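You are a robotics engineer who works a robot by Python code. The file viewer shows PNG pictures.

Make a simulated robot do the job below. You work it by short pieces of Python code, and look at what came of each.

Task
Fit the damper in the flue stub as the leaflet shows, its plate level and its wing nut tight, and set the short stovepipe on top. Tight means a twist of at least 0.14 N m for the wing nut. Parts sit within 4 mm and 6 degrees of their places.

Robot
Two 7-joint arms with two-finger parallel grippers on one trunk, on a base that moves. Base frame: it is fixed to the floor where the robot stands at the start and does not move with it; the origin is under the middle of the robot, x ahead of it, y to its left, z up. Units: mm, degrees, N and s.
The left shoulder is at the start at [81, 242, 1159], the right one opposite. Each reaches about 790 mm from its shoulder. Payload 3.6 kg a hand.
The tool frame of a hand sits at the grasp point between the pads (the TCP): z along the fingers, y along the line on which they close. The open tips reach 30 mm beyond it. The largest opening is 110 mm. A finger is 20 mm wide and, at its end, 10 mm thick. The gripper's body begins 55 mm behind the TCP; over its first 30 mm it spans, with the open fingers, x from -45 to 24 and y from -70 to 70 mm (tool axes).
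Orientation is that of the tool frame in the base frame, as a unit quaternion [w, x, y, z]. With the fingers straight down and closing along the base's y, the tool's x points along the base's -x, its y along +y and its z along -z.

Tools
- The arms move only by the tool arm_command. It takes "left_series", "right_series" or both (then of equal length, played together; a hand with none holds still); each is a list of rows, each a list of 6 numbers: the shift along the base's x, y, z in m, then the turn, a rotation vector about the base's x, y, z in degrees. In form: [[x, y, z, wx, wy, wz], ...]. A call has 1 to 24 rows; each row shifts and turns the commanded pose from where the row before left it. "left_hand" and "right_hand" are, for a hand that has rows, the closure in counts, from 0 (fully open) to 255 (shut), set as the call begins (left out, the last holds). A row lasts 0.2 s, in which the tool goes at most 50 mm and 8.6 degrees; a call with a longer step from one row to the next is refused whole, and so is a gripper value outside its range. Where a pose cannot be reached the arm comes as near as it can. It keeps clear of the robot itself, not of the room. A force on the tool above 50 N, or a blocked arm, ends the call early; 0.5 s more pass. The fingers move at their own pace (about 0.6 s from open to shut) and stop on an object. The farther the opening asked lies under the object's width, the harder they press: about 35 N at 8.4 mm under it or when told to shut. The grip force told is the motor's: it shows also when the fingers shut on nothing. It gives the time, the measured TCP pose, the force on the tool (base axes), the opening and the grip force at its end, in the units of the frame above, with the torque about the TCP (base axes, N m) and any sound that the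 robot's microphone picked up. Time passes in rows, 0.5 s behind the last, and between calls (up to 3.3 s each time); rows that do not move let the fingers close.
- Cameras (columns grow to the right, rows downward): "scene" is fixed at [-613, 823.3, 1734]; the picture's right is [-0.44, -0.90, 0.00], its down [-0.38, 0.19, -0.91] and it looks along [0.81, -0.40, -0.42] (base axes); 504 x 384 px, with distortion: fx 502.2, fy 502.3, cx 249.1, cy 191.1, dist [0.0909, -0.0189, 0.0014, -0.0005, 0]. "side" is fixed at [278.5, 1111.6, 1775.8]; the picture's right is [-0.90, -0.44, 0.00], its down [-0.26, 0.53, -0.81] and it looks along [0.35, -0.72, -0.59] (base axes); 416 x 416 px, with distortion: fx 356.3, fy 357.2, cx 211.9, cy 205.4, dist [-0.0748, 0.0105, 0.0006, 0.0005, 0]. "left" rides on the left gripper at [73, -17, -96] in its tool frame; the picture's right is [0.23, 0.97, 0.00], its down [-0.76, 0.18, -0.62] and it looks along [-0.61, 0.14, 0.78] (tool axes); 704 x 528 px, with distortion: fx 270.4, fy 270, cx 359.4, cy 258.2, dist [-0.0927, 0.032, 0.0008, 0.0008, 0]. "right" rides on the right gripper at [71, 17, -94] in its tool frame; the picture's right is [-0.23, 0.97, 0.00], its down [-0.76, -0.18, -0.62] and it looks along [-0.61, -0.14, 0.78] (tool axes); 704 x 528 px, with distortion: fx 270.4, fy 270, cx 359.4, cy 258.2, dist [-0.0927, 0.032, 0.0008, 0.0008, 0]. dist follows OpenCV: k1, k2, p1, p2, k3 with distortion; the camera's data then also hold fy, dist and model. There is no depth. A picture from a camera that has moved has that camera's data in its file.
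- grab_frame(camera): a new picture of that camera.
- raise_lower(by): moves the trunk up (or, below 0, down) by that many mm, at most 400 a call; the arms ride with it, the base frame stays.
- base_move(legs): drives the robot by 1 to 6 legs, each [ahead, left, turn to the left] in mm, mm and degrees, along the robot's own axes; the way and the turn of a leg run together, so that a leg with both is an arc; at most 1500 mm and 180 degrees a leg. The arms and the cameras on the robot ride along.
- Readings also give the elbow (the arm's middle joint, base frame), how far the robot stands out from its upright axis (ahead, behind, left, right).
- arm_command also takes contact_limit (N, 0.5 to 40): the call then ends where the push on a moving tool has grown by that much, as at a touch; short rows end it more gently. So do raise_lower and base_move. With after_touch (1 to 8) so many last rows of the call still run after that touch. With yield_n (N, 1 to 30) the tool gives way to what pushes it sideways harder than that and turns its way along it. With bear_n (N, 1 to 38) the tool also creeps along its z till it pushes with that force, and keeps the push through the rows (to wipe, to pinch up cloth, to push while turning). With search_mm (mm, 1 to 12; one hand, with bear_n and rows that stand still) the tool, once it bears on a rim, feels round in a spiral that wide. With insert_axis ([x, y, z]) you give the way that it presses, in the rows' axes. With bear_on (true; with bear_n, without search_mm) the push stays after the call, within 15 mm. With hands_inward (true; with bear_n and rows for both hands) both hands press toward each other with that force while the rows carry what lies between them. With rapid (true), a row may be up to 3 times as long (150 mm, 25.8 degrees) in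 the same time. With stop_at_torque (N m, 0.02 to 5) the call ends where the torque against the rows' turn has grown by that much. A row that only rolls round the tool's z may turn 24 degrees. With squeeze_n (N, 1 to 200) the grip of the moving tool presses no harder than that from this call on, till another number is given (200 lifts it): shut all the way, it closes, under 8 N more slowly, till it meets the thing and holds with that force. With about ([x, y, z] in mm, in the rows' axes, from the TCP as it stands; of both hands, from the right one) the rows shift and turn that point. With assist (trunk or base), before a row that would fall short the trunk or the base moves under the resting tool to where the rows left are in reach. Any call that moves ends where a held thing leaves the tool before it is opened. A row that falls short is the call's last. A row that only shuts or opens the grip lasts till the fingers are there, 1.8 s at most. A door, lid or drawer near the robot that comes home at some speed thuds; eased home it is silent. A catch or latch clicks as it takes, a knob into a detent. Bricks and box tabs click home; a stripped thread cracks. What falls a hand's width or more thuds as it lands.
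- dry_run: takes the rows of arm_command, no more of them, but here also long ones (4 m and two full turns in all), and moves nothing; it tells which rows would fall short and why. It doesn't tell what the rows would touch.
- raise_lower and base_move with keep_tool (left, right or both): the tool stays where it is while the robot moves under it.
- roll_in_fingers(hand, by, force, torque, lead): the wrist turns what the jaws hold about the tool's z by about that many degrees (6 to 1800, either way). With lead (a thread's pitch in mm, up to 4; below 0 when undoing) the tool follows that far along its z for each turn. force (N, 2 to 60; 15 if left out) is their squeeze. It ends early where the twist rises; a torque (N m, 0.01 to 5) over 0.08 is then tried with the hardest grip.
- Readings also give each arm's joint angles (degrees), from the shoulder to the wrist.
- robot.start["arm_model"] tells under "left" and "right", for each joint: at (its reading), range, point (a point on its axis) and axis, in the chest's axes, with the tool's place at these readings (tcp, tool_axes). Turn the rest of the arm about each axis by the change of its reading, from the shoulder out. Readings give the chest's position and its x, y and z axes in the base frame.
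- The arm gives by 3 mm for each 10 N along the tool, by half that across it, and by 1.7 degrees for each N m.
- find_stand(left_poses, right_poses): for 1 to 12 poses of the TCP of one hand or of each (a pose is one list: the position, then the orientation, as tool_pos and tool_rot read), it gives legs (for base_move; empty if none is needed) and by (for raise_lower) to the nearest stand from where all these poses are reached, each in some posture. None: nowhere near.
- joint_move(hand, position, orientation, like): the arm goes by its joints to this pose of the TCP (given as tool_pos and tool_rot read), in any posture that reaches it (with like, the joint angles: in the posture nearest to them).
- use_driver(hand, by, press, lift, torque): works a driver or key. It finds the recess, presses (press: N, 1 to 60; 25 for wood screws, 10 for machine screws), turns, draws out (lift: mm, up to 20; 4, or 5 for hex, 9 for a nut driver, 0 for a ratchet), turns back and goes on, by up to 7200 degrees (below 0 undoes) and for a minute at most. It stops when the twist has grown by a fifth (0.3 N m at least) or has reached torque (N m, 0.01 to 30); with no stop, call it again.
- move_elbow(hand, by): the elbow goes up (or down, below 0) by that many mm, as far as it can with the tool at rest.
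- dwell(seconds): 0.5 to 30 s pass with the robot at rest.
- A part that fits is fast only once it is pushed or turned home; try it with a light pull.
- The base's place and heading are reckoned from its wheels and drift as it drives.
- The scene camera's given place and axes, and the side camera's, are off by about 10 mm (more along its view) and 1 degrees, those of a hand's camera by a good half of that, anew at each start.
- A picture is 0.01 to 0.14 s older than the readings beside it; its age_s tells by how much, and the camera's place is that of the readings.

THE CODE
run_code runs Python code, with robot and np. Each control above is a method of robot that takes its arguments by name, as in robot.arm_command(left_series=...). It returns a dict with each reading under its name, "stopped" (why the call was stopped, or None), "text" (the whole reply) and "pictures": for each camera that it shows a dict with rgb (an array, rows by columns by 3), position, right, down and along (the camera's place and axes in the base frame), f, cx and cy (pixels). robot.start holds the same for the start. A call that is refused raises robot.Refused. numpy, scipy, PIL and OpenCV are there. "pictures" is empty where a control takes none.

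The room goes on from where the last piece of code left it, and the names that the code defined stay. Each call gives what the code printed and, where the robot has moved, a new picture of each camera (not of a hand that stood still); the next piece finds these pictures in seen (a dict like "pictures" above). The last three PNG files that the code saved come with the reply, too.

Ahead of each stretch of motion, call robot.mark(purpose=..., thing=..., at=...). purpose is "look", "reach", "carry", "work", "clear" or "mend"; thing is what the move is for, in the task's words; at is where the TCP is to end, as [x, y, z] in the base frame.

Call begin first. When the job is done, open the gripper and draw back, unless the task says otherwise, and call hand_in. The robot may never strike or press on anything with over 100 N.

Request:
begin()

```text
The code runs in /workdir/runs/start0.
time_s: 0.0
left_tool_pos: [194.3, 579.8, 1214.8]
left_tool_rot: [0.0, 0.0, 1.0, 0.0]
left_ft_force: [0.0, 0.3, 0.0]
left_moment: [-0.03, 0.02, 0.0]
left_grip_width: 110.0
left_gripper_force: 0.0
left_joint angles: [139.1, 9.2, 67.7, 99.3, 9.9, 117.5, 22.1]
left_elbow: [307.9, 316.9, 1361.5]
right_tool_pos: [342.8, 65.9, 1134.5]
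right_tool_rot: [-0.001, 0.0, 1.0, 0.0]
right_ft_force: [0.1, -0.2, 0.6]
right_moment: [-0.02, 0.01, -0.03]
right_grip_width: 110.1
right_gripper_force: 0.0
right_joint angles: [134.0, 2.0, -91.7, 98.6, -88.0, 102.4, -117.3]
right_elbow: [339.9, -219.8, 1332.9]
trunk travel left (down, up): [-275.0, 488.0]
robot x, y, heading: [-0.6, 0.1, 0.1]
stands out: [418.0, 270.0, 650.0, 299.0]
chest position: [61.0, 0.2, 1160.3]
chest axes: [[0.9852, 0.0, -0.1713], [0.0, 1.0, -0.0002], [0.1713, 0.0002, 0.9852]]
at 0 s; pictures: scene, right, left, side
```

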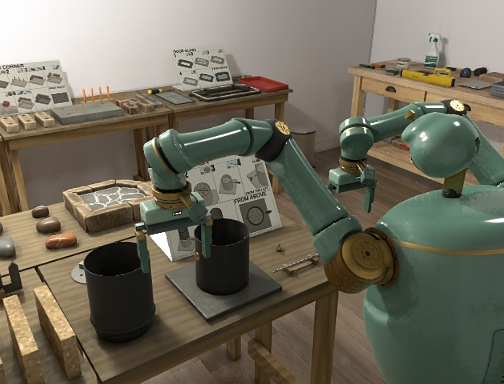

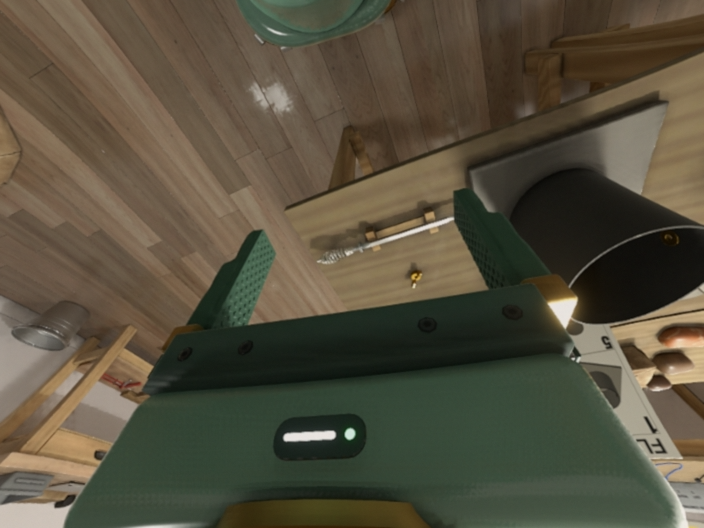

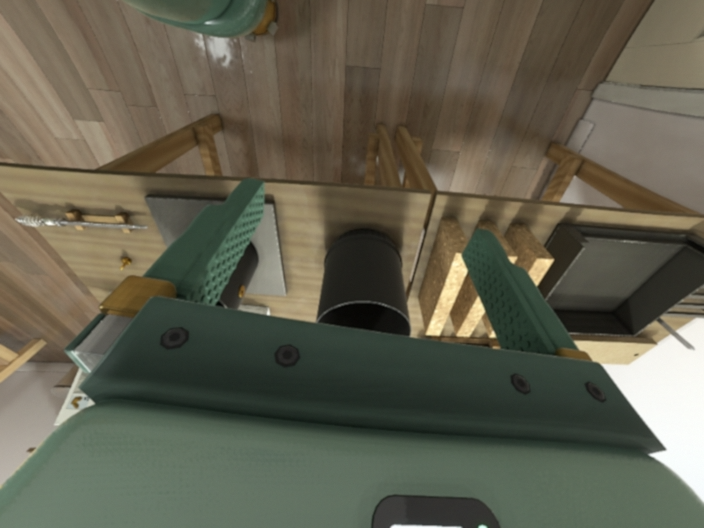

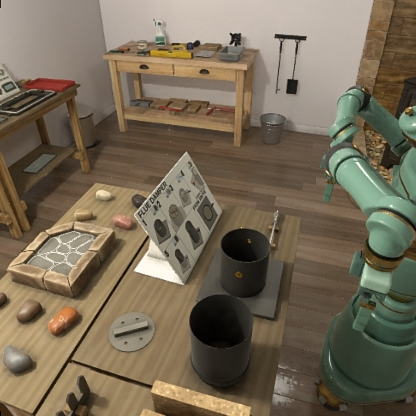

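```python
from PIL import Image
import cv2, json
print(robot.start.keys())
P=robot.start['pictures']
for k,v in P.items():
    print(k,{a:(b if a!='rgb' else b.shape) for a,b in v.items()})
def crop(img,box,s,name):
    im=Image.fromarray(np.asarray(img).astype(np.uint8)).crop(box)
    im=im.resize((int(im.width*s),int(im.height*s)),Image.BICUBIC); im.save(name)
crop(P['scene']['rgb'],(60,140,340,350),4,'a.png')
crop(P['side']['rgb'],(90,140,310,400),4.5,'b.png')
crop(P['right']['rgb'],(280,80,704,400),3,'c.png')
print(json.dumps(robot.start['arm_model'],default=str))
```

```text
dict_keys(['stopped', 'text', 'time_s', 'left_tool_pos', 'left_tool_rot', 'left_ft_force', 'left_moment', 'left_grip_width', 'left_gripper_force', 'left_joint angles', 'left_elbow', 'right_tool_pos', 'right_tool_rot', 'right_ft_force', 'right_moment', 'right_grip_width', 'right_gripper_force', 'right_joint angles', 'right_elbow', 'trunk travel left (down, up)', 'robot x, y, heading', 'stands out', 'chest position', 'chest axes', 'pictures', 'arm_model'])
scene {'position': array([-613. ,  823.3, 1734. ]), 'right': array([-0.4438, -0.8961,  0.    ]), 'down': array([-0.378 ,  0.1872, -0.9067]), 'along': array([ 0.8125, -0.4024, -0.4218]), 'f': 502.2, 'cx': 249.1, 'cy': 191.1, 'fy': 502.3, 'dist': array([ 0.0909, -0.0189,  0.0014, -0.0005,  0.    ]), 'model': 'radial', 'age_s': 0.034, 'rgb': (384, 504, 3)}
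right {'position': array([ 270. ,   82.1, 1229.3]), 'right': array([2.262e-01, 9.741e-01, 2.000e-04]), 'down': array([ 0.7627, -0.1773,  0.622 ]), 'along': array([ 0.606 , -0.1405, -0.783 ]), 'f': 270.4, 'cx': 359.4, 'cy': 258.2, 'fy': 270.0, 'dist': array([-0.0927,  0.032 ,  0.0008,  0.0008,  0.    ]), 'model': 'radial', 'age_s': 0.053, 'rgb': (528, 704, 3)}
left {'position': array([ 120.6,  562.5, 1310.9]), 'right': array([-2.268e-01,  9.739e-01,  1.000e-04]), 'down': array([0.7632, 0.1777, 0.6213]), 'along': array([ 0.6051,  0.141 , -0.7836]), 'f': 270.4, 'cx': 359.4, 'cy': 258.2, 'fy': 270.0, 'dist': array([-0.0927,  0.032 ,  0.0008,  0.0008,  0.    ]), 'model': 'radial', 'age_s': 0.035, 'rgb': (528, 704, 3)}
side {'position': array([ 278.5, 1111.6, 1775.8]), 'right': array([-0.8999, -0.4361,  0.    ]), 'down': array([-0.2585,  0.5336, -0.8053]), 'along': array([ 0.3511, -0.7247, -0.5929]), 'f': 356.3, 'cx': 211.9, 'cy': 205.4, 'fy': 357.2, 'dist': array([-0.0748,  0.0105,  0.0006,  0.0005,  0.    ]), 'model': 'radial', 'age_s': 0.027, 'rgb': (416, 416, 3)}
{"left": {"at": [139.06, 9.24, 67.75, 99.3, 9.88, 117.49, 22.11], "range": [[-66.0, 170.0], [-23.0, 147.0], [-147.0, 147.0], [2.0, 144.0], [-164.0, 164.0], [-164.0, 164.0], [-172.0, 172.0]], "point": [[19.4, 173.4, 0.2], [19.4, 241.5, 0.2], [79.9, 256.5, 70.1], [209.9, 318.2, 236.9], [182.2, 407.8, 260.3], [87.6, 579.2, 263.0], [97.0, 579.2, 208.8]], "axis": [[0.0, -1.0, -0.0002], [-0.7557, -0.0002, 0.655], [-0.6465, -0.1604, -0.7459], [-0.6596, -0.3739, 0.652], [0.4829, -0.8756, -0.0137], [-0.4067, -0.8024, 0.4368], [-0.1713, -0.0002, 0.9852]], "slides": [false, false, false, false, false, false, false], "tcp": [120.2, 579.3, 75.8], "tool_axes": [[-0.9852, -0.0001, -0.1713], [-0.0002, 1.0, 0.0002], [0.1713, 0.0002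, -0.9852]]}, "right": {"at": [134.02, 1.97, -91.7, 98.62, -88.01, 102.36, -117.32], "range": [[-66.0, 170.0], [-23.0, 147.0], [-147.0, 147.0], [2.0, 144.0], [-164.0, 164.0], [-164.0, 164.0], [-172.0, 172.0]], "point": [[19.4, -173.9, 0.2], [19.4, -241.9, 0.1], [86.7, -245.2, 65.2], [244.9, -223.6, 217.0], [260.0, -128.7, 227.7], [247.7, 65.8, 207.8], [257.0, 65.8, 153.6]], "axis": [[0.0, -1.0, -0.0002], [0.6952, 0.0002, -0.7188], [0.7184, -0.0344, 0.6948], [-0.6942, 0.0296, 0.7192], [-0.0629, 0.9928, -0.1015], [-0.6729, 0.3974, -0.624], [0.1706, 0.0004, -0.9853]], "slides": [false, false, false, false, false, false, false], "tcp": [280.1, 65.8, 20.6], "tool_axes": [[-0.9853, -0.0003, -0.1706], [-0.0004, 1.0, 0.0004], [0.1706, 0.0004, -0.9853]]}}
at 0 s; pictures: a.png, b.png, c.png
```

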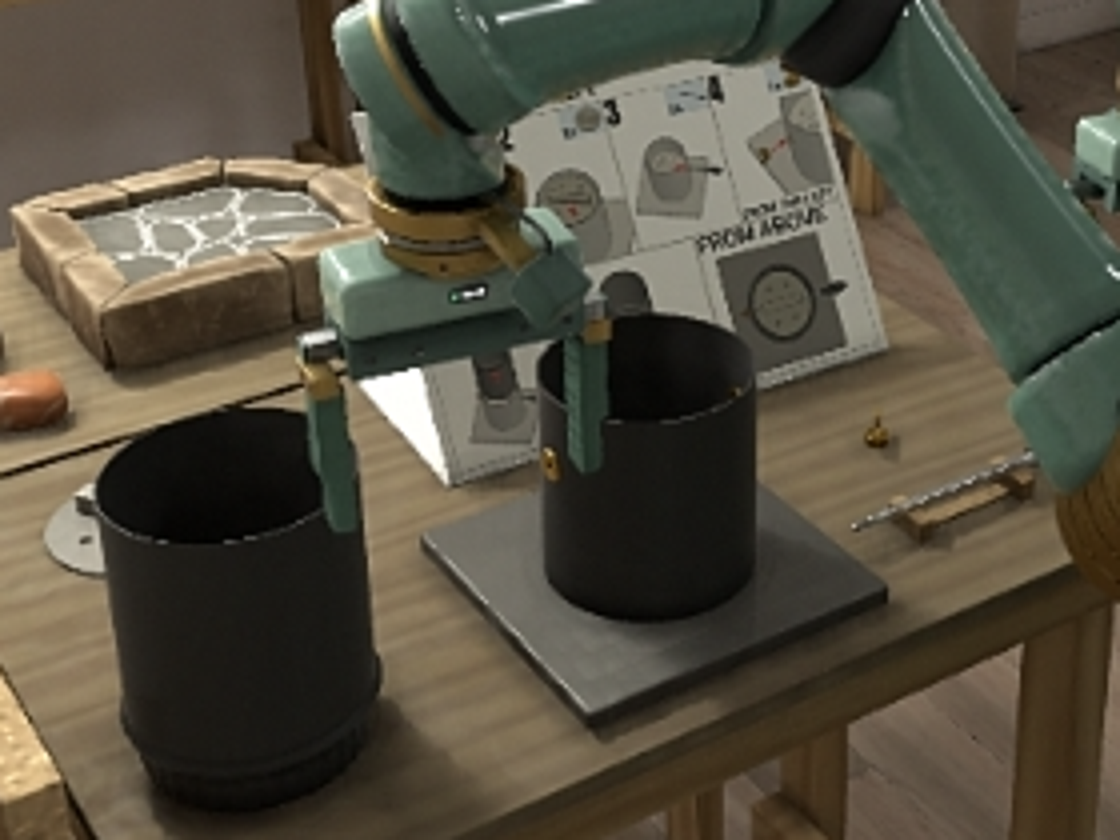

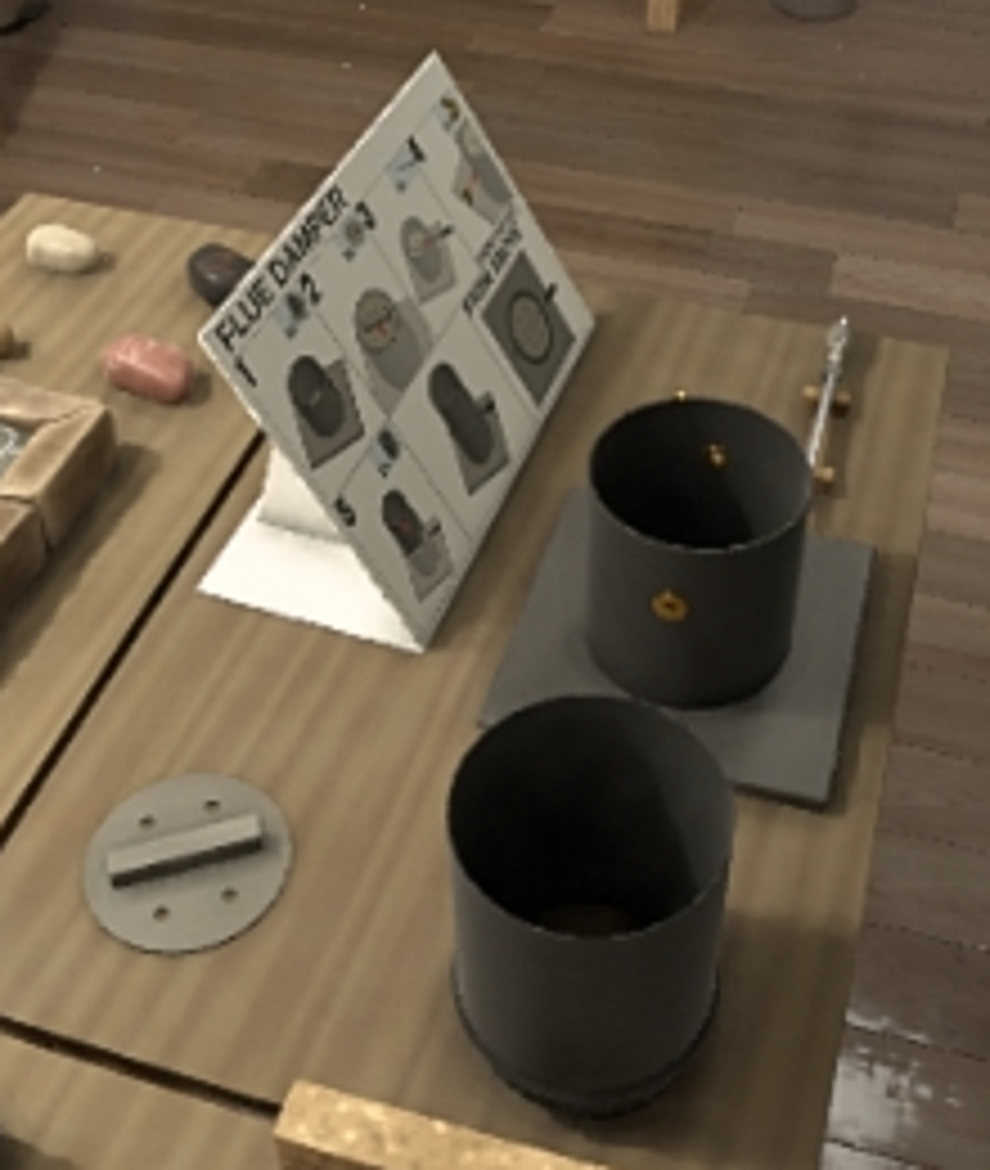

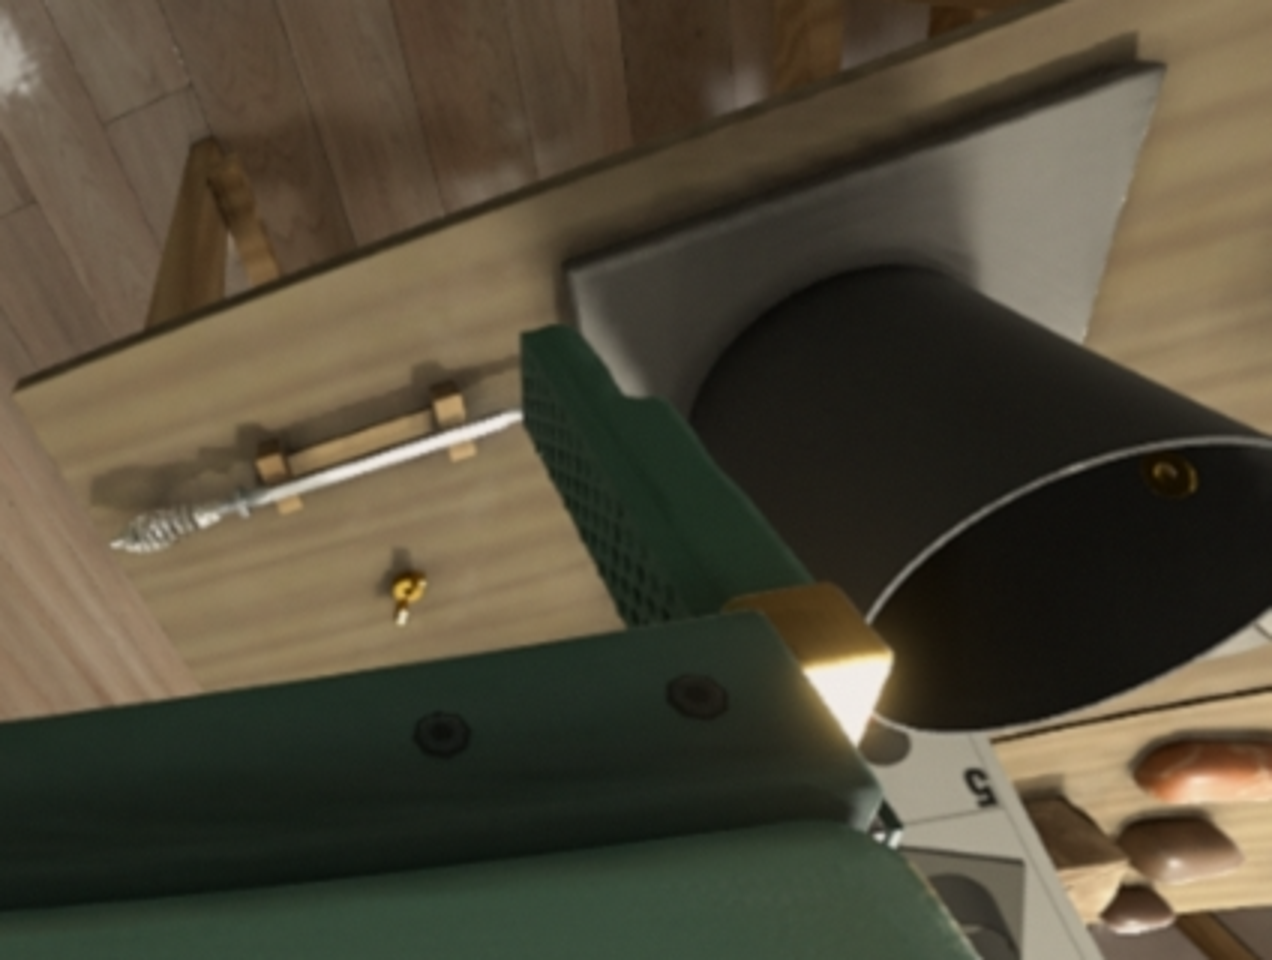

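```python
from scipy.spatial.transform import Rotation as Rot
from scipy.optimize import least_squares
def Kd(p):
    return np.array([[p['f'],0,p['cx']],[0,p.get('fy',p['f']),p['cy']],[0,0,1.]]), np.array(p['dist'],float)
def Rc(p):
    M=np.array([p['right'],p['down'],p['along']],float)
    U,S,Vt=np.linalg.svd(M); return U@Vt
def ray(p,u,v):
    K,d=Kd(p)
    n=cv2.undistortPointsIter(np.array([[[u,v]]],float),K,d,None,None,(3,100,1e-9))[0,0]
    r=Rc(p).T@np.array([n[0],n[1],1]); return np.array(p['position'],float), r/np.linalg.norm(r)
def proj(p,X):
    X=np.atleast_2d(np.array(X,float)); K,d=Kd(p)
    Xc=(X-np.array(p['position']))@Rc(p).T
    x=Xc[:,0]/Xc[:,2]; y=Xc[:,1]/Xc[:,2]; r2=x*x+y*y
    k=1+d[0]*r2+d[1]*r2*r2+d[4]*r2**3
    xd=x*k+2*d[2]*x*y+d[3]*(r2+2*x*x); yd=y*k+d[2]*(r2+2*y*y)+2*d[3]*x*y
    return np.c_[K[0,0]*xd+K[0,2],K[1,1]*yd+K[1,2]]
def tri(obs):
    A=np.zeros((3,3));b=np.zeros(3);rs=[]
    for p,u,v in obs:
        o,r=ray(p,u,v);M=np.eye(3)-np.outer(r,r);A+=M;b+=M@o;rs.append((o,M))
    X=np.linalg.solve(A,b)
    return X.round(1),[round(float(np.linalg.norm(M@(X-o))),1) for o,M in rs]
def onz(p,u,v,z):
    o,r=ray(p,u,v);return (o+r*(z-o[2])/r[2]).round(1)
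def avg(cam,n=8):
    ims=[];p=None
    for i in range(n):
        r=robot.grab_frame(camera=cam); p=r['pictures'][cam]; ims.append(p['rgb'].astype(float))
    q=dict(p); q['rgb']=np.clip(np.mean(ims,0),0,255).round().astype(np.uint8); return q
def grid(p,box,s,name,step=10,gam=1.0,marks=None,lines=None):
    img=p['rgb'] if isinstance(p,dict) else p
    x0,y0,x1,y1=box
    a=(255*(img.astype(np.float32)/255)**gam).astype(np.uint8)
    M=np.array([[s,0,-x0*s],[0,s,-y0*s]],float)
    o=cv2.warpAffine(a,M,(int((x1-x0)*s),int((y1-y0)*s)),flags=cv2.INTER_CUBIC)
    o=np.ascontiguousarray(o)
    if step:
        for x in range(int(np.ceil(x0/step))*step,int(x1),step):
            X=int((x-x0)*s); cv2.line(o,(X,0),(X,8),(0,255,255),1); cv2.putText(o,str(x),(X+2,20),0,0.4,(0,255,255),1)
        for y in range(int(np.ceil(y0/step))*step,int(y1),step):
            Y=int((y-y0)*s); cv2.line(o,(0,Y),(8,Y),(0,255,255),1); cv2.putText(o,str(y),(10,Y+4),0,0.4,(0,255,255),1)
    if marks is not None:
        for u,v in marks:
            if np.isfinite(u) and abs(u)<1e4 and abs(v)<1e4: cv2.circle(o,(int(round((u-x0)*s)),int(round((v-y0)*s))),1,(255,0,0),-1)
    Image.fromarray(o).save(name)
S0={c:avg(c) for c in ['scene','side','left','right']}
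grid(S0['scene'],(60,140,340,350),4,'a.png',20,0.7)
grid(S0['side'],(90,140,310,400),4.5,'b.png',20,0.7)
grid(S0['left'],(0,150,440,350),3,'c.png',20,0.7)
```

```text
at 0 s; pictures: a.png, b.png, c.png
```

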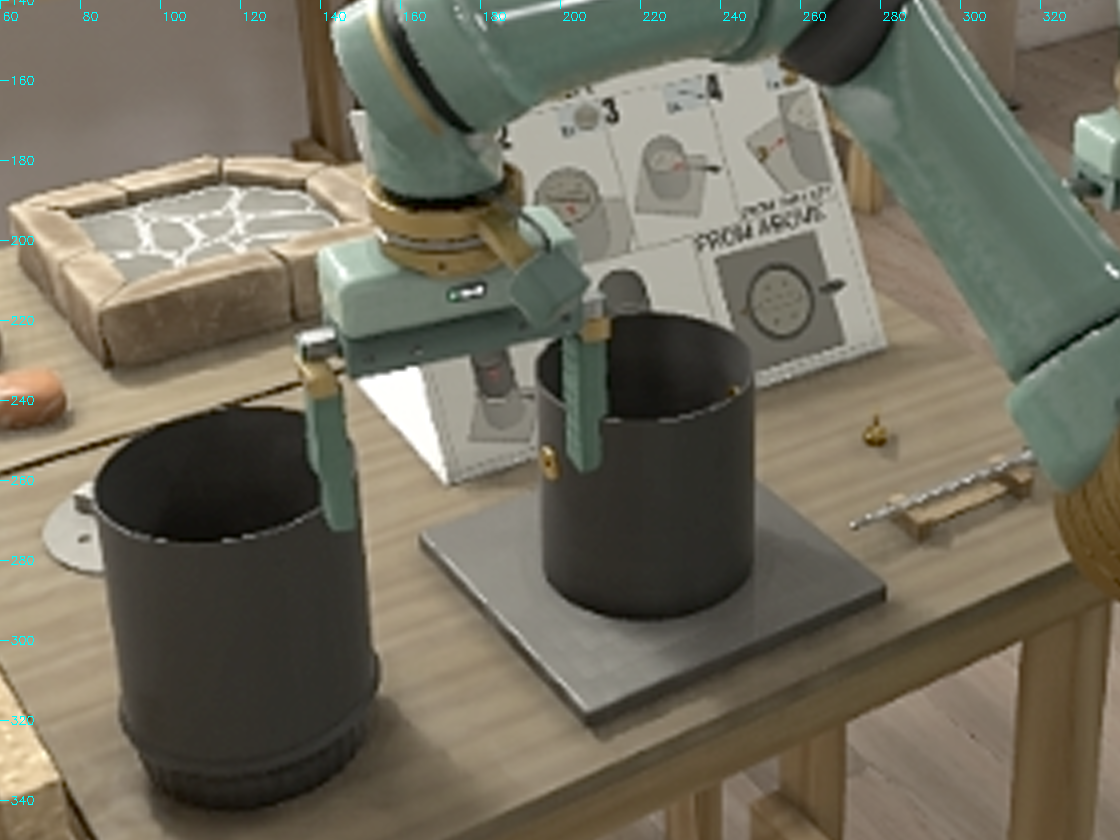

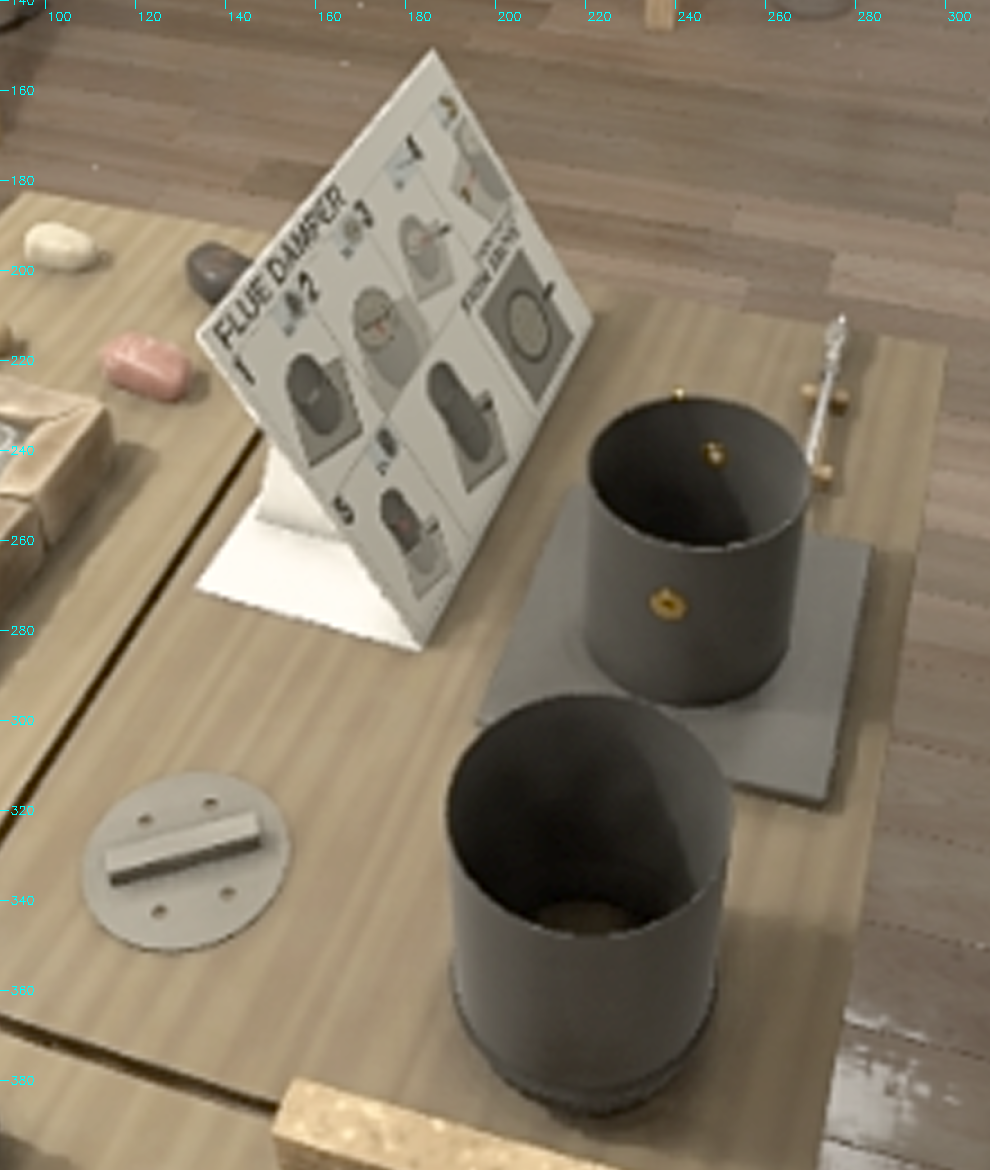

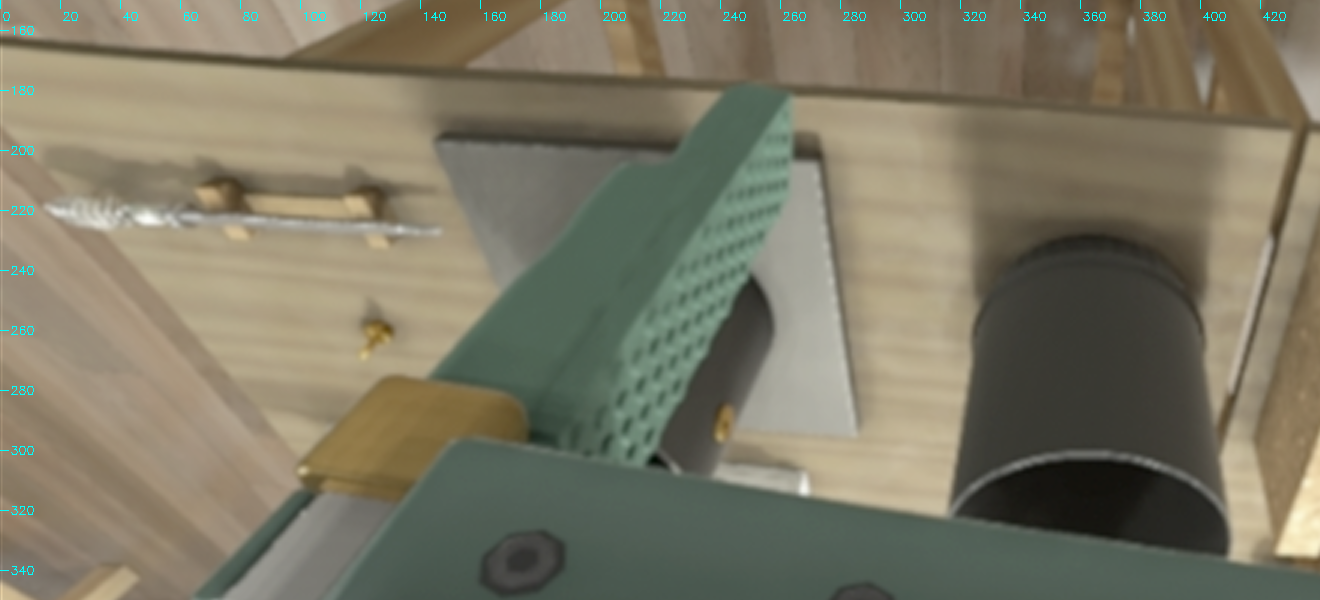

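```python
sc,sd,L,R=[S0[c] for c in ['scene','side','left','right']]
pts={
'bNR':[(sc,281.3,287.5),(sd,283.5,261.5),(R,470,169),(L,146,197)],
'bNL':[(sc,206.8,319),(sd,273.5,317.5),(R,667,102),(L,273.5,203)],
'bFL':[(sc,165,274.5),(sd,196,300.5),(L,285.5,295)],
'bushL':[(sc,197,255.5),(sd,238.3,274.3),(L,241.3,291),(R,669.5,238.5)],
'bushR':[(sc,243.5,238),(sd,248.5,241)],
'nut':[(sc,278.8,249),(L,125.5,261),(R,416,276)],
'tip':[(sc,273,271.3),(L,147,227)],
'hend':[(sd,277,210.5),(L,15,219),(R,317,261.7)],
'leafBL':[(sc,172.5,261),(sd,183.5,284.5)],
'leafBR':[(sc,281.5,226.5),(sd,222,211)],
'leafTL':[(sc,147.5,168),(sd,133.5,214.5)],
'tableNR':[(sd,300.5,217),(R,285,209)],
}
for k,o in pts.items():
    print(k,tri(o), 'hands only', tri([x for x in o if x[0] is L or x[0] is R]) if sum(1 for x in o if x[0] is L or x[0] is R)==2 else '')
```

```text
bNR (array([432.8, 201.6, 859.5]), [1.0, 14.5, 2.7, 15.9]) hands only (array([432.7, 206. , 846.9]), [7.0, 7.0])
bNL (array([393.8, 446.6, 861.6]), [3.2, 13.9, 5.6, 18.4]) hands only (array([396.1, 455.7, 844.2]), [8.4, 8.4])
bFL (array([633.4, 487.9, 864.6]), [4.4, 10.4, 14.7]) hands only 
bushL (array([527.2, 419.2, 969. ]), [6.9, 9.4, 15.3, 2.5]) hands only (array([530.8, 425.5, 956.8]), [6.1, 6.1])
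bushR (array([554.1, 263.7, 978.6]), [0.2, 0.2]) hands only 
nut (array([618.4, 107.9, 854.5]), [7.9, 11.9, 5.2]) hands only (array([623.4, 108.3, 845.6]), [7.8, 7.8])
tip (array([468.5, 215.2, 890.2]), [8.7, 8.7]) hands only 
hend (array([540. , -62.5, 868.2]), [16.6, 15.0, 6.5]) hands only (array([532.8, -56.2, 865.3]), [7.9, 7.9])
leafBL (array([711.1, 437. , 860.1]), [2.5, 2.5]) hands only 
leafBR (array([766.2,   7.3, 853.1]), [3.9, 3.9]) hands only 
leafTL (array([ 857.3,  455.9, 1124.2]), [2.0, 2.0]) hands only 
tableNR (array([441.8, -74.1, 869.7]), [10.0, 10.0]) hands only
at 0 s; pictures: none, as the robot has not moved
```

```python
BL=np.array([711.1,437,860.1]);BR=np.array([766.2,7.3,853.1]);TL=np.array([857.3,455.9,1124.2])
def rect(p,O,U,V,W,H,name,gam=1):
    a,b=np.meshgrid(np.linspace(-0.03,1.03,W),np.linspace(-0.03,1.03,H))
    X=O+a[...,None]*U+b[...,None]*V
    uv=proj(p,X.reshape(-1,3)).reshape(H,W,2).astype(np.float32)
    o=cv2.remap(p['rgb'],uv[...,0],uv[...,1],cv2.INTER_CUBIC)
    o=(255*(o/255.)**gam).astype(np.uint8)
    Image.fromarray(o).save(name)
rect(sd,TL,BR-BL,BL-TL,1200,840,'a.png')
rect(sc,TL,BR-BL,BL-TL,1200,840,'b.png')
```

```text
at 0 s; pictures: a.png, b.png
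```

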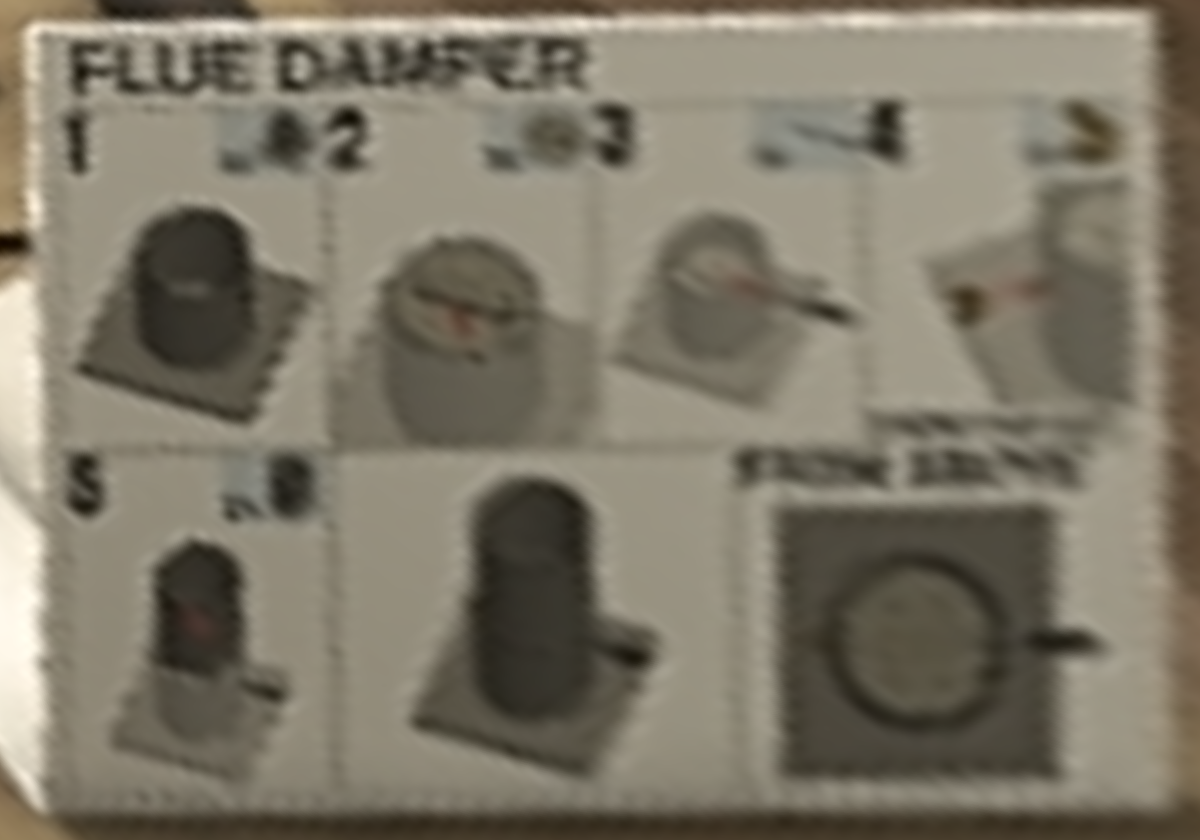

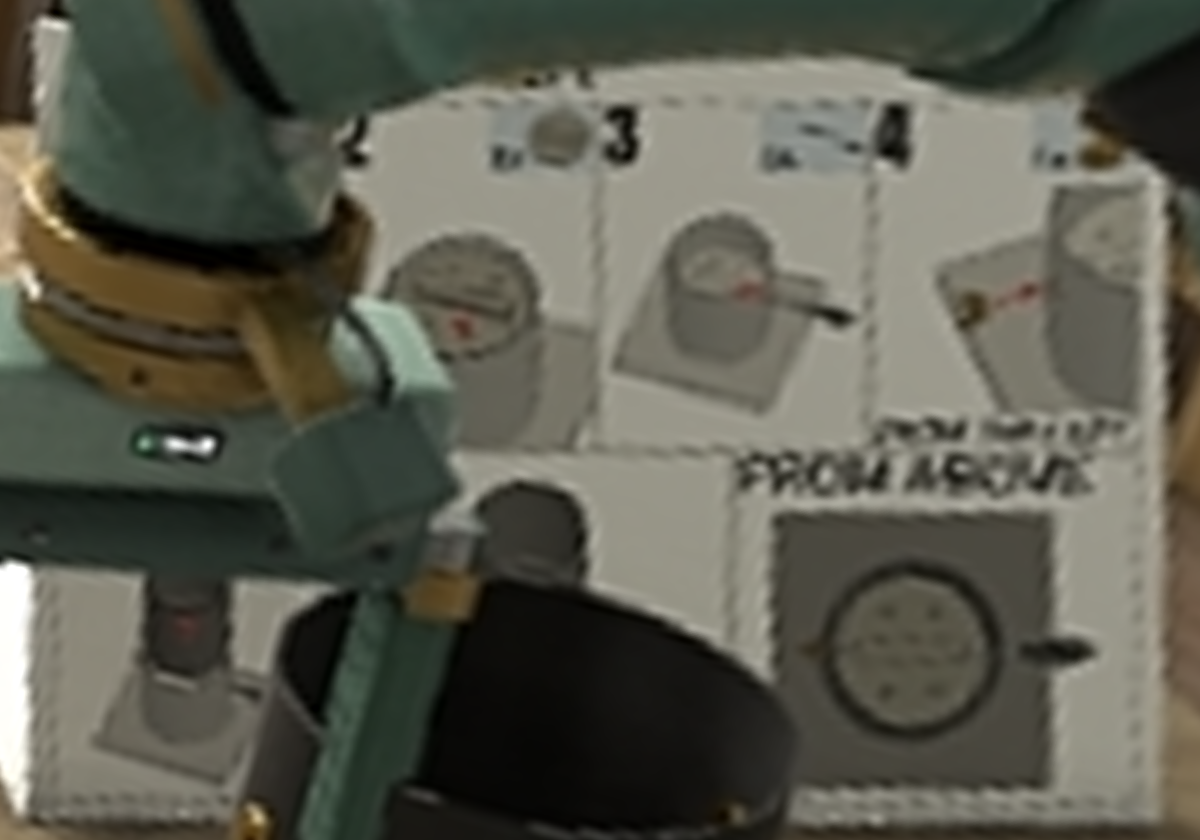

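```python
print('pipe top',tri([(sc,116,258.5),(sd,221,321)]))
print('stub top',tri([(sc,221.5,231.5),(sd,245,245)]))
for z in (848,858):
    print(z,'plate',onz(sd,131.3,331.5,z),[onz(sd,*p,z) for p in [(108,335),(154.5,328),(134,311.5),(129,351)]])
    print('sleeve',[onz(sd,*p,z+16) for p in [(113.3,329.5),(114.5,333.8),(146.5,320.3),(147.8,324.5)]])
r=robot.grab_frame(camera='right'); print(r['text']); print({k:v for k,v in r.items() if k not in('pictures','text')})
grid(R,(170,170,620,380),3,'a.png',20,0.7)
grid(L,(130,160,630,400),2.8,'b.png',20,0.7)
grid(sc,(120,190,230,290),10,'c.png',10,0.7)
```

```text
pipe top (array([ 481.3,  644.6, 1060.5]), [2.5, 2.5])
stub top (array([ 539.7,  339.3, 1028. ]), [1.1, 1.1])
848 plate [768.3 654.5 848. ] [array([823.5, 695.8, 848. ]), array([712.6, 613.1, 848. ]), array([803.8, 590.9, 848. ]), array([736.2, 710.5, 848. ])]
sleeve [array([811.9, 680.9, 864. ]), array([799.5, 691.1, 864. ]), array([741.7, 609.6, 864. ]), array([729.8, 620.3, 864. ])]
858 plate [763.1 659.4 858. ] [array([817.6, 700.3, 858. ]), array([707.9, 618.4, 858. ]), array([798.1, 596.5, 858. ]), array([731.2, 714.8, 858. ])]
sleeve [array([806. , 685.6, 874. ]), array([793.8, 695.7, 874. ]), array([736.6, 615.1, 874. ]), array([724.9, 625.7, 874. ])]
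taken
{'stopped': None, 'taken': ''}
at 0 s; pictures: a.png, b.png, c.png
```

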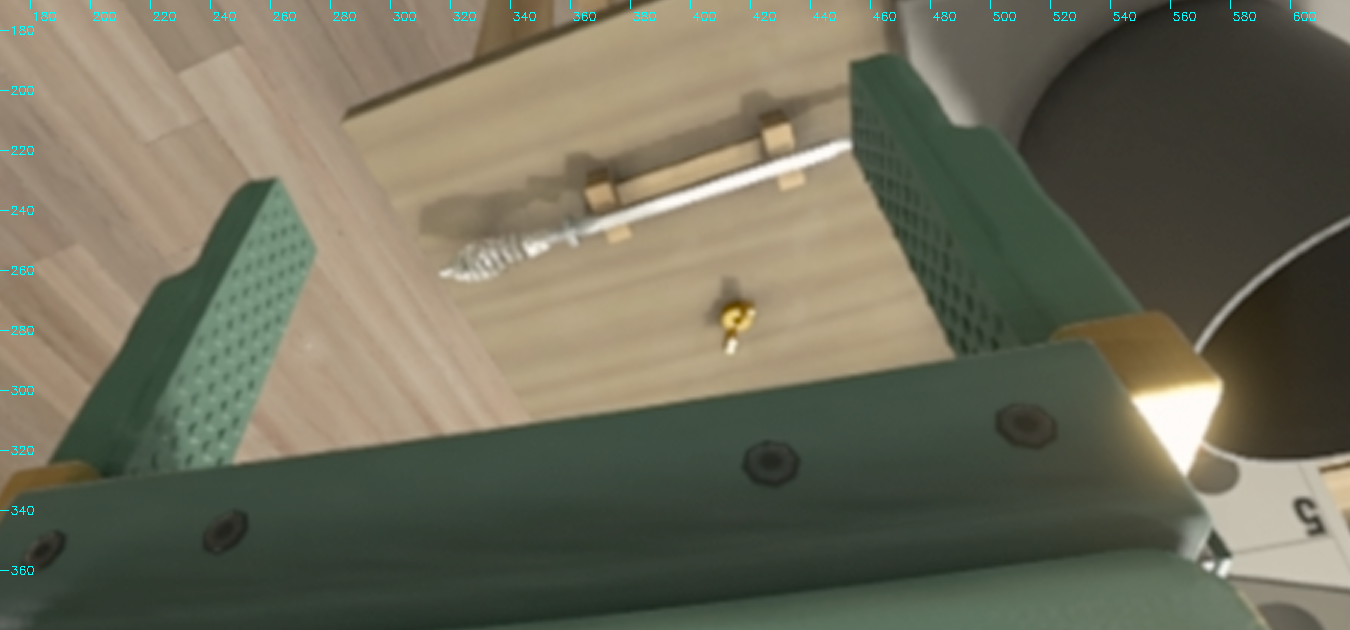

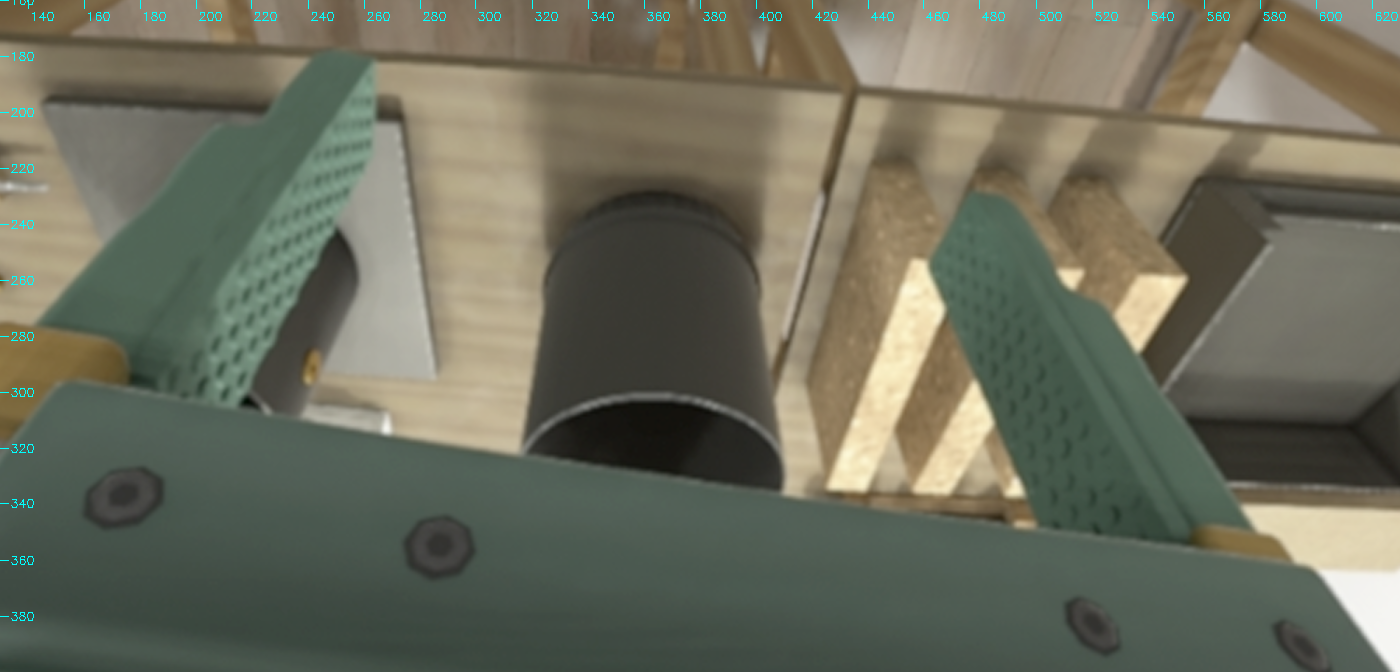

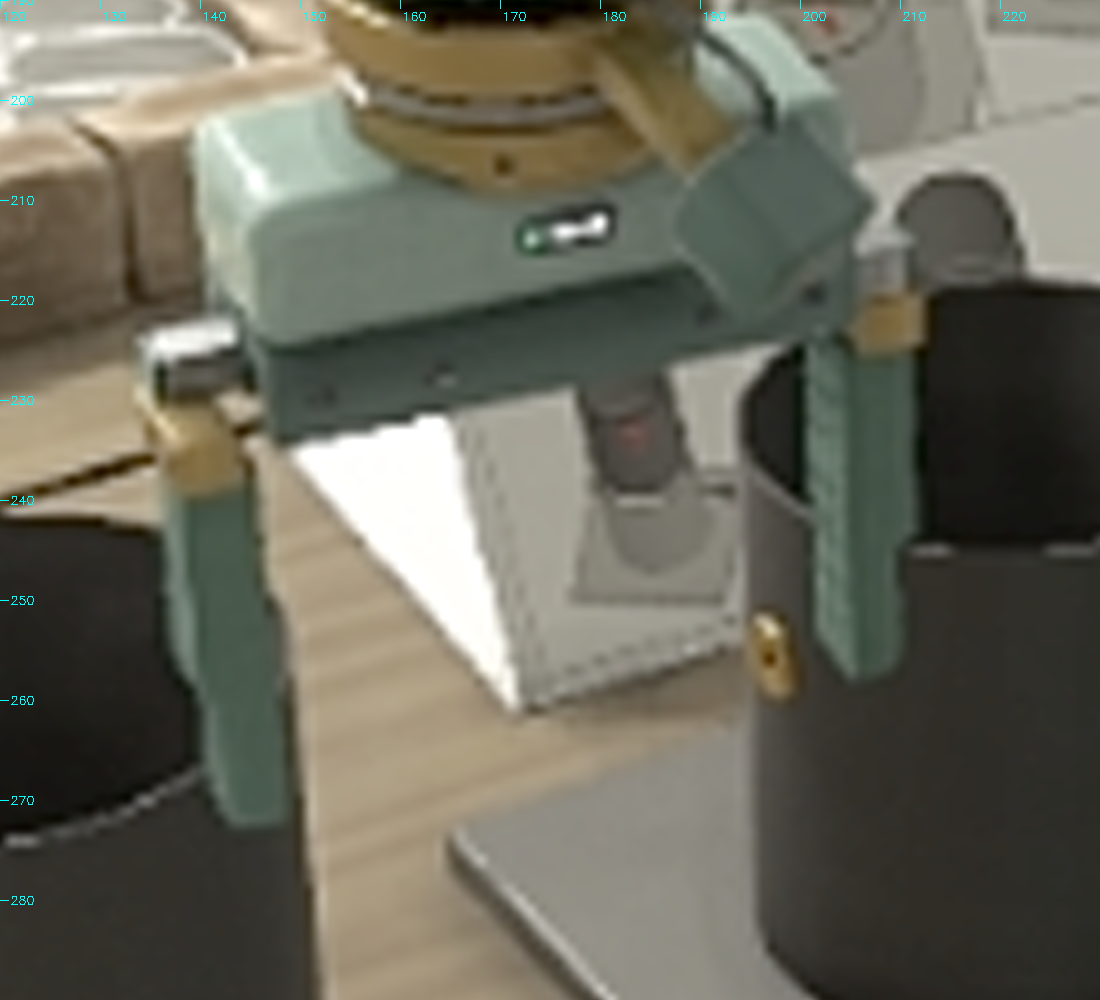

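```python
print('legs',onz(R,349,127,0),onz(L,213,117,0),onz(L,380,125,0),onz(L,403,127,0),onz(R,530,55,0))
print('table edge R',[onz(R,*p,848) for p in [(285,209),(380,174),(560,100),(704,52),(345,309)]])
print('table edge L',[onz(L,*p,848) for p in [(0,165),(200,176),(435,193),(408,290),(97,302)]])
print('table side',[onz(sd,*p,848) for p in [(300.5,217),(274,398),(222,203),(90,365),(150,386),(147,237),(90,327)]])
print('base', [onz(R,*p,0) for p in [(290,47),(240,20),(380,15)]])
def qt(M): 
    q=Rot.from_matrix(M).as_quat(); return [float(q[3]),float(q[0]),float(q[1]),float(q[2])]
def mat(q): return Rot.from_quat([q[1],q[2],q[3],q[0]]).as_matrix()
def frame(z,x):
    z=np.array(z,float);z/=np.linalg.norm(z);x=np.array(x,float);x=x-z*(x@z);x/=np.linalg.norm(x)
    return np.c_[x,np.cross(z,x),z]
def pose(p,M): return [float(a) for a in p]+qt(M)
ax=np.array([-0.16,0.987,0]); dn=np.array([0,0,-1.])
Lp=[pose([765,657,885],frame(dn,[-.7,-.71,0])),pose([765,657,1100],frame(dn,[-.7,-.71,0])),pose([540,339,1000],frame(dn,-ax)),pose([540,339,1120],frame(dn,-ax))]
Rp=[pose([535,-35,875],frame(ax,[0,0,1])),pose([590,20,972],frame(ax,[0,0,1])),pose([562,200,972],frame(ax,[0,0,1]))]
print(robot.find_stand(left_poses=Lp,right_poses=Rp))
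Ln=[pose([620,108,890],frame(dn,[-1,0,0])),pose([620,108,1080],frame(dn,[-1,0,0])),pose([520,460,972],frame(-ax,[0,0,1]))]
print(robot.find_stand(left_poses=Ln))
print(robot.find_stand(left_poses=Lp+Ln,right_poses=Rp))
print(robot.find_stand(left_poses=Lp+Ln+[pose([690,690,1040],frame(dn,[-1,0,0]))],right_poses=Rp))
grid(sd,(280,80,416,416),3,'a.png',20,0.7)
for nm,p,off in (('R',R,np.array([71,17,-94])),('L',L,np.array([73,-17,-96]))):
    t=robot.start[('right' if nm=='R' else 'left')+'_tool_pos']; M=mat(robot.start[('right' if nm=='R' else 'left')+'_tool_rot'])
    print(nm,M.T@(p['position']-t), (Rc(p)@M).round(4))
    print(proj(p,[t+M@np.array(v) for v in [(10,-55,30),(-10,-55,30),(10,55,30),(-10,55,30)]]).round(1))
```

```text
legs [515.3 -20.2   0. ] [487.4 -32.5   0. ] [362.  714.2   0. ] [345.7 818.2   0. ] [408.4 711.8   0. ]
table edge R [array([441. , -78.8, 848. ]), array([419.2,  78.3, 848. ]), array([370.2, 322.6, 848. ]), array([358.9, 466.9, 848. ]), array([692.7, -47.4, 848. ])]
table edge L [array([415.4, -30.6, 848. ]), array([357.7, 320.4, 848. ]), array([295.9, 747.1, 848. ]), array([547.1, 782.6, 848. ]), array([785.9, -12.2, 848. ])]
table side [array([ 455.3, -111.5,  848. ]), array([321.5, 657.2, 848. ]), array([795.5, -58. , 848. ]), array([807.8, 795.2, 848. ]), array([625.8, 769.6, 848. ]), array([966.5, 276.9, 848. ]), array([890.5, 698.6, 848. ])]
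base [array([ 188.1, -163. ,    0. ]), array([  70.7, -307.3,    0. ]), array([174.5, 178. ,   0. ])]
{'stopped': None, 'text': 'legs: [[150.0, 225.0, 0.0], [0.0, 0.0, -15.0]]\nby: -100.0', 'legs': [[150.0, 225.0, 0.0], [0.0, 0.0, -15.0]], 'by': -100.0, 'pictures': {}}
{'stopped': None, 'text': 'legs: [[150.0, 75.0, 0.0]]\nby: 0.0', 'legs': [[150.0, 75.0, 0.0]], 'by': 0.0, 'pictures': {}}
{'stopped': None, 'text': 'legs: [[150.0, 225.0, 0.0], [0.0, 0.0, -15.0]]\nby: 0.0', 'legs': [[150.0, 225.0, 0.0], [0.0, 0.0, -15.0]], 'by': 0.0, 'pictures': {}}
{'stopped': None, 'text': 'legs: [[150.0, 225.0, 0.0], [0.0, 0.0, -15.0]]\nby: 0.0', 'legs': [[150.0, 225.0, 0.0], [0.0, 0.0, -15.0]], 'by': 0.0, 'pictures': {}}
R [ 72.98945421  16.2        -94.65421055] [[-2.262e-01  9.741e-01 -7.000e-04]
 [-7.614e-01 -1.773e-01 -6.235e-01]
 [-6.075e-01 -1.405e-01  7.818e-01]]
[[258.5 226.9]
 [273.5 255. ]
 [465.1 183.8]
 [465.  218.3]]
L [ 73.7 -17.3 -96.1] [[ 2.268e-01  9.739e-01 -1.000e-04]
 [-7.632e-01  1.777e-01 -6.213e-01]
 [-6.051e-01  1.410e-01  7.836e-01]]
[[256.8 185.3]
 [256.6 219.2]
 [460.6 227.7]
 [445.7 255.5]]
at 0 s; pictures: scene, side, a.png
```

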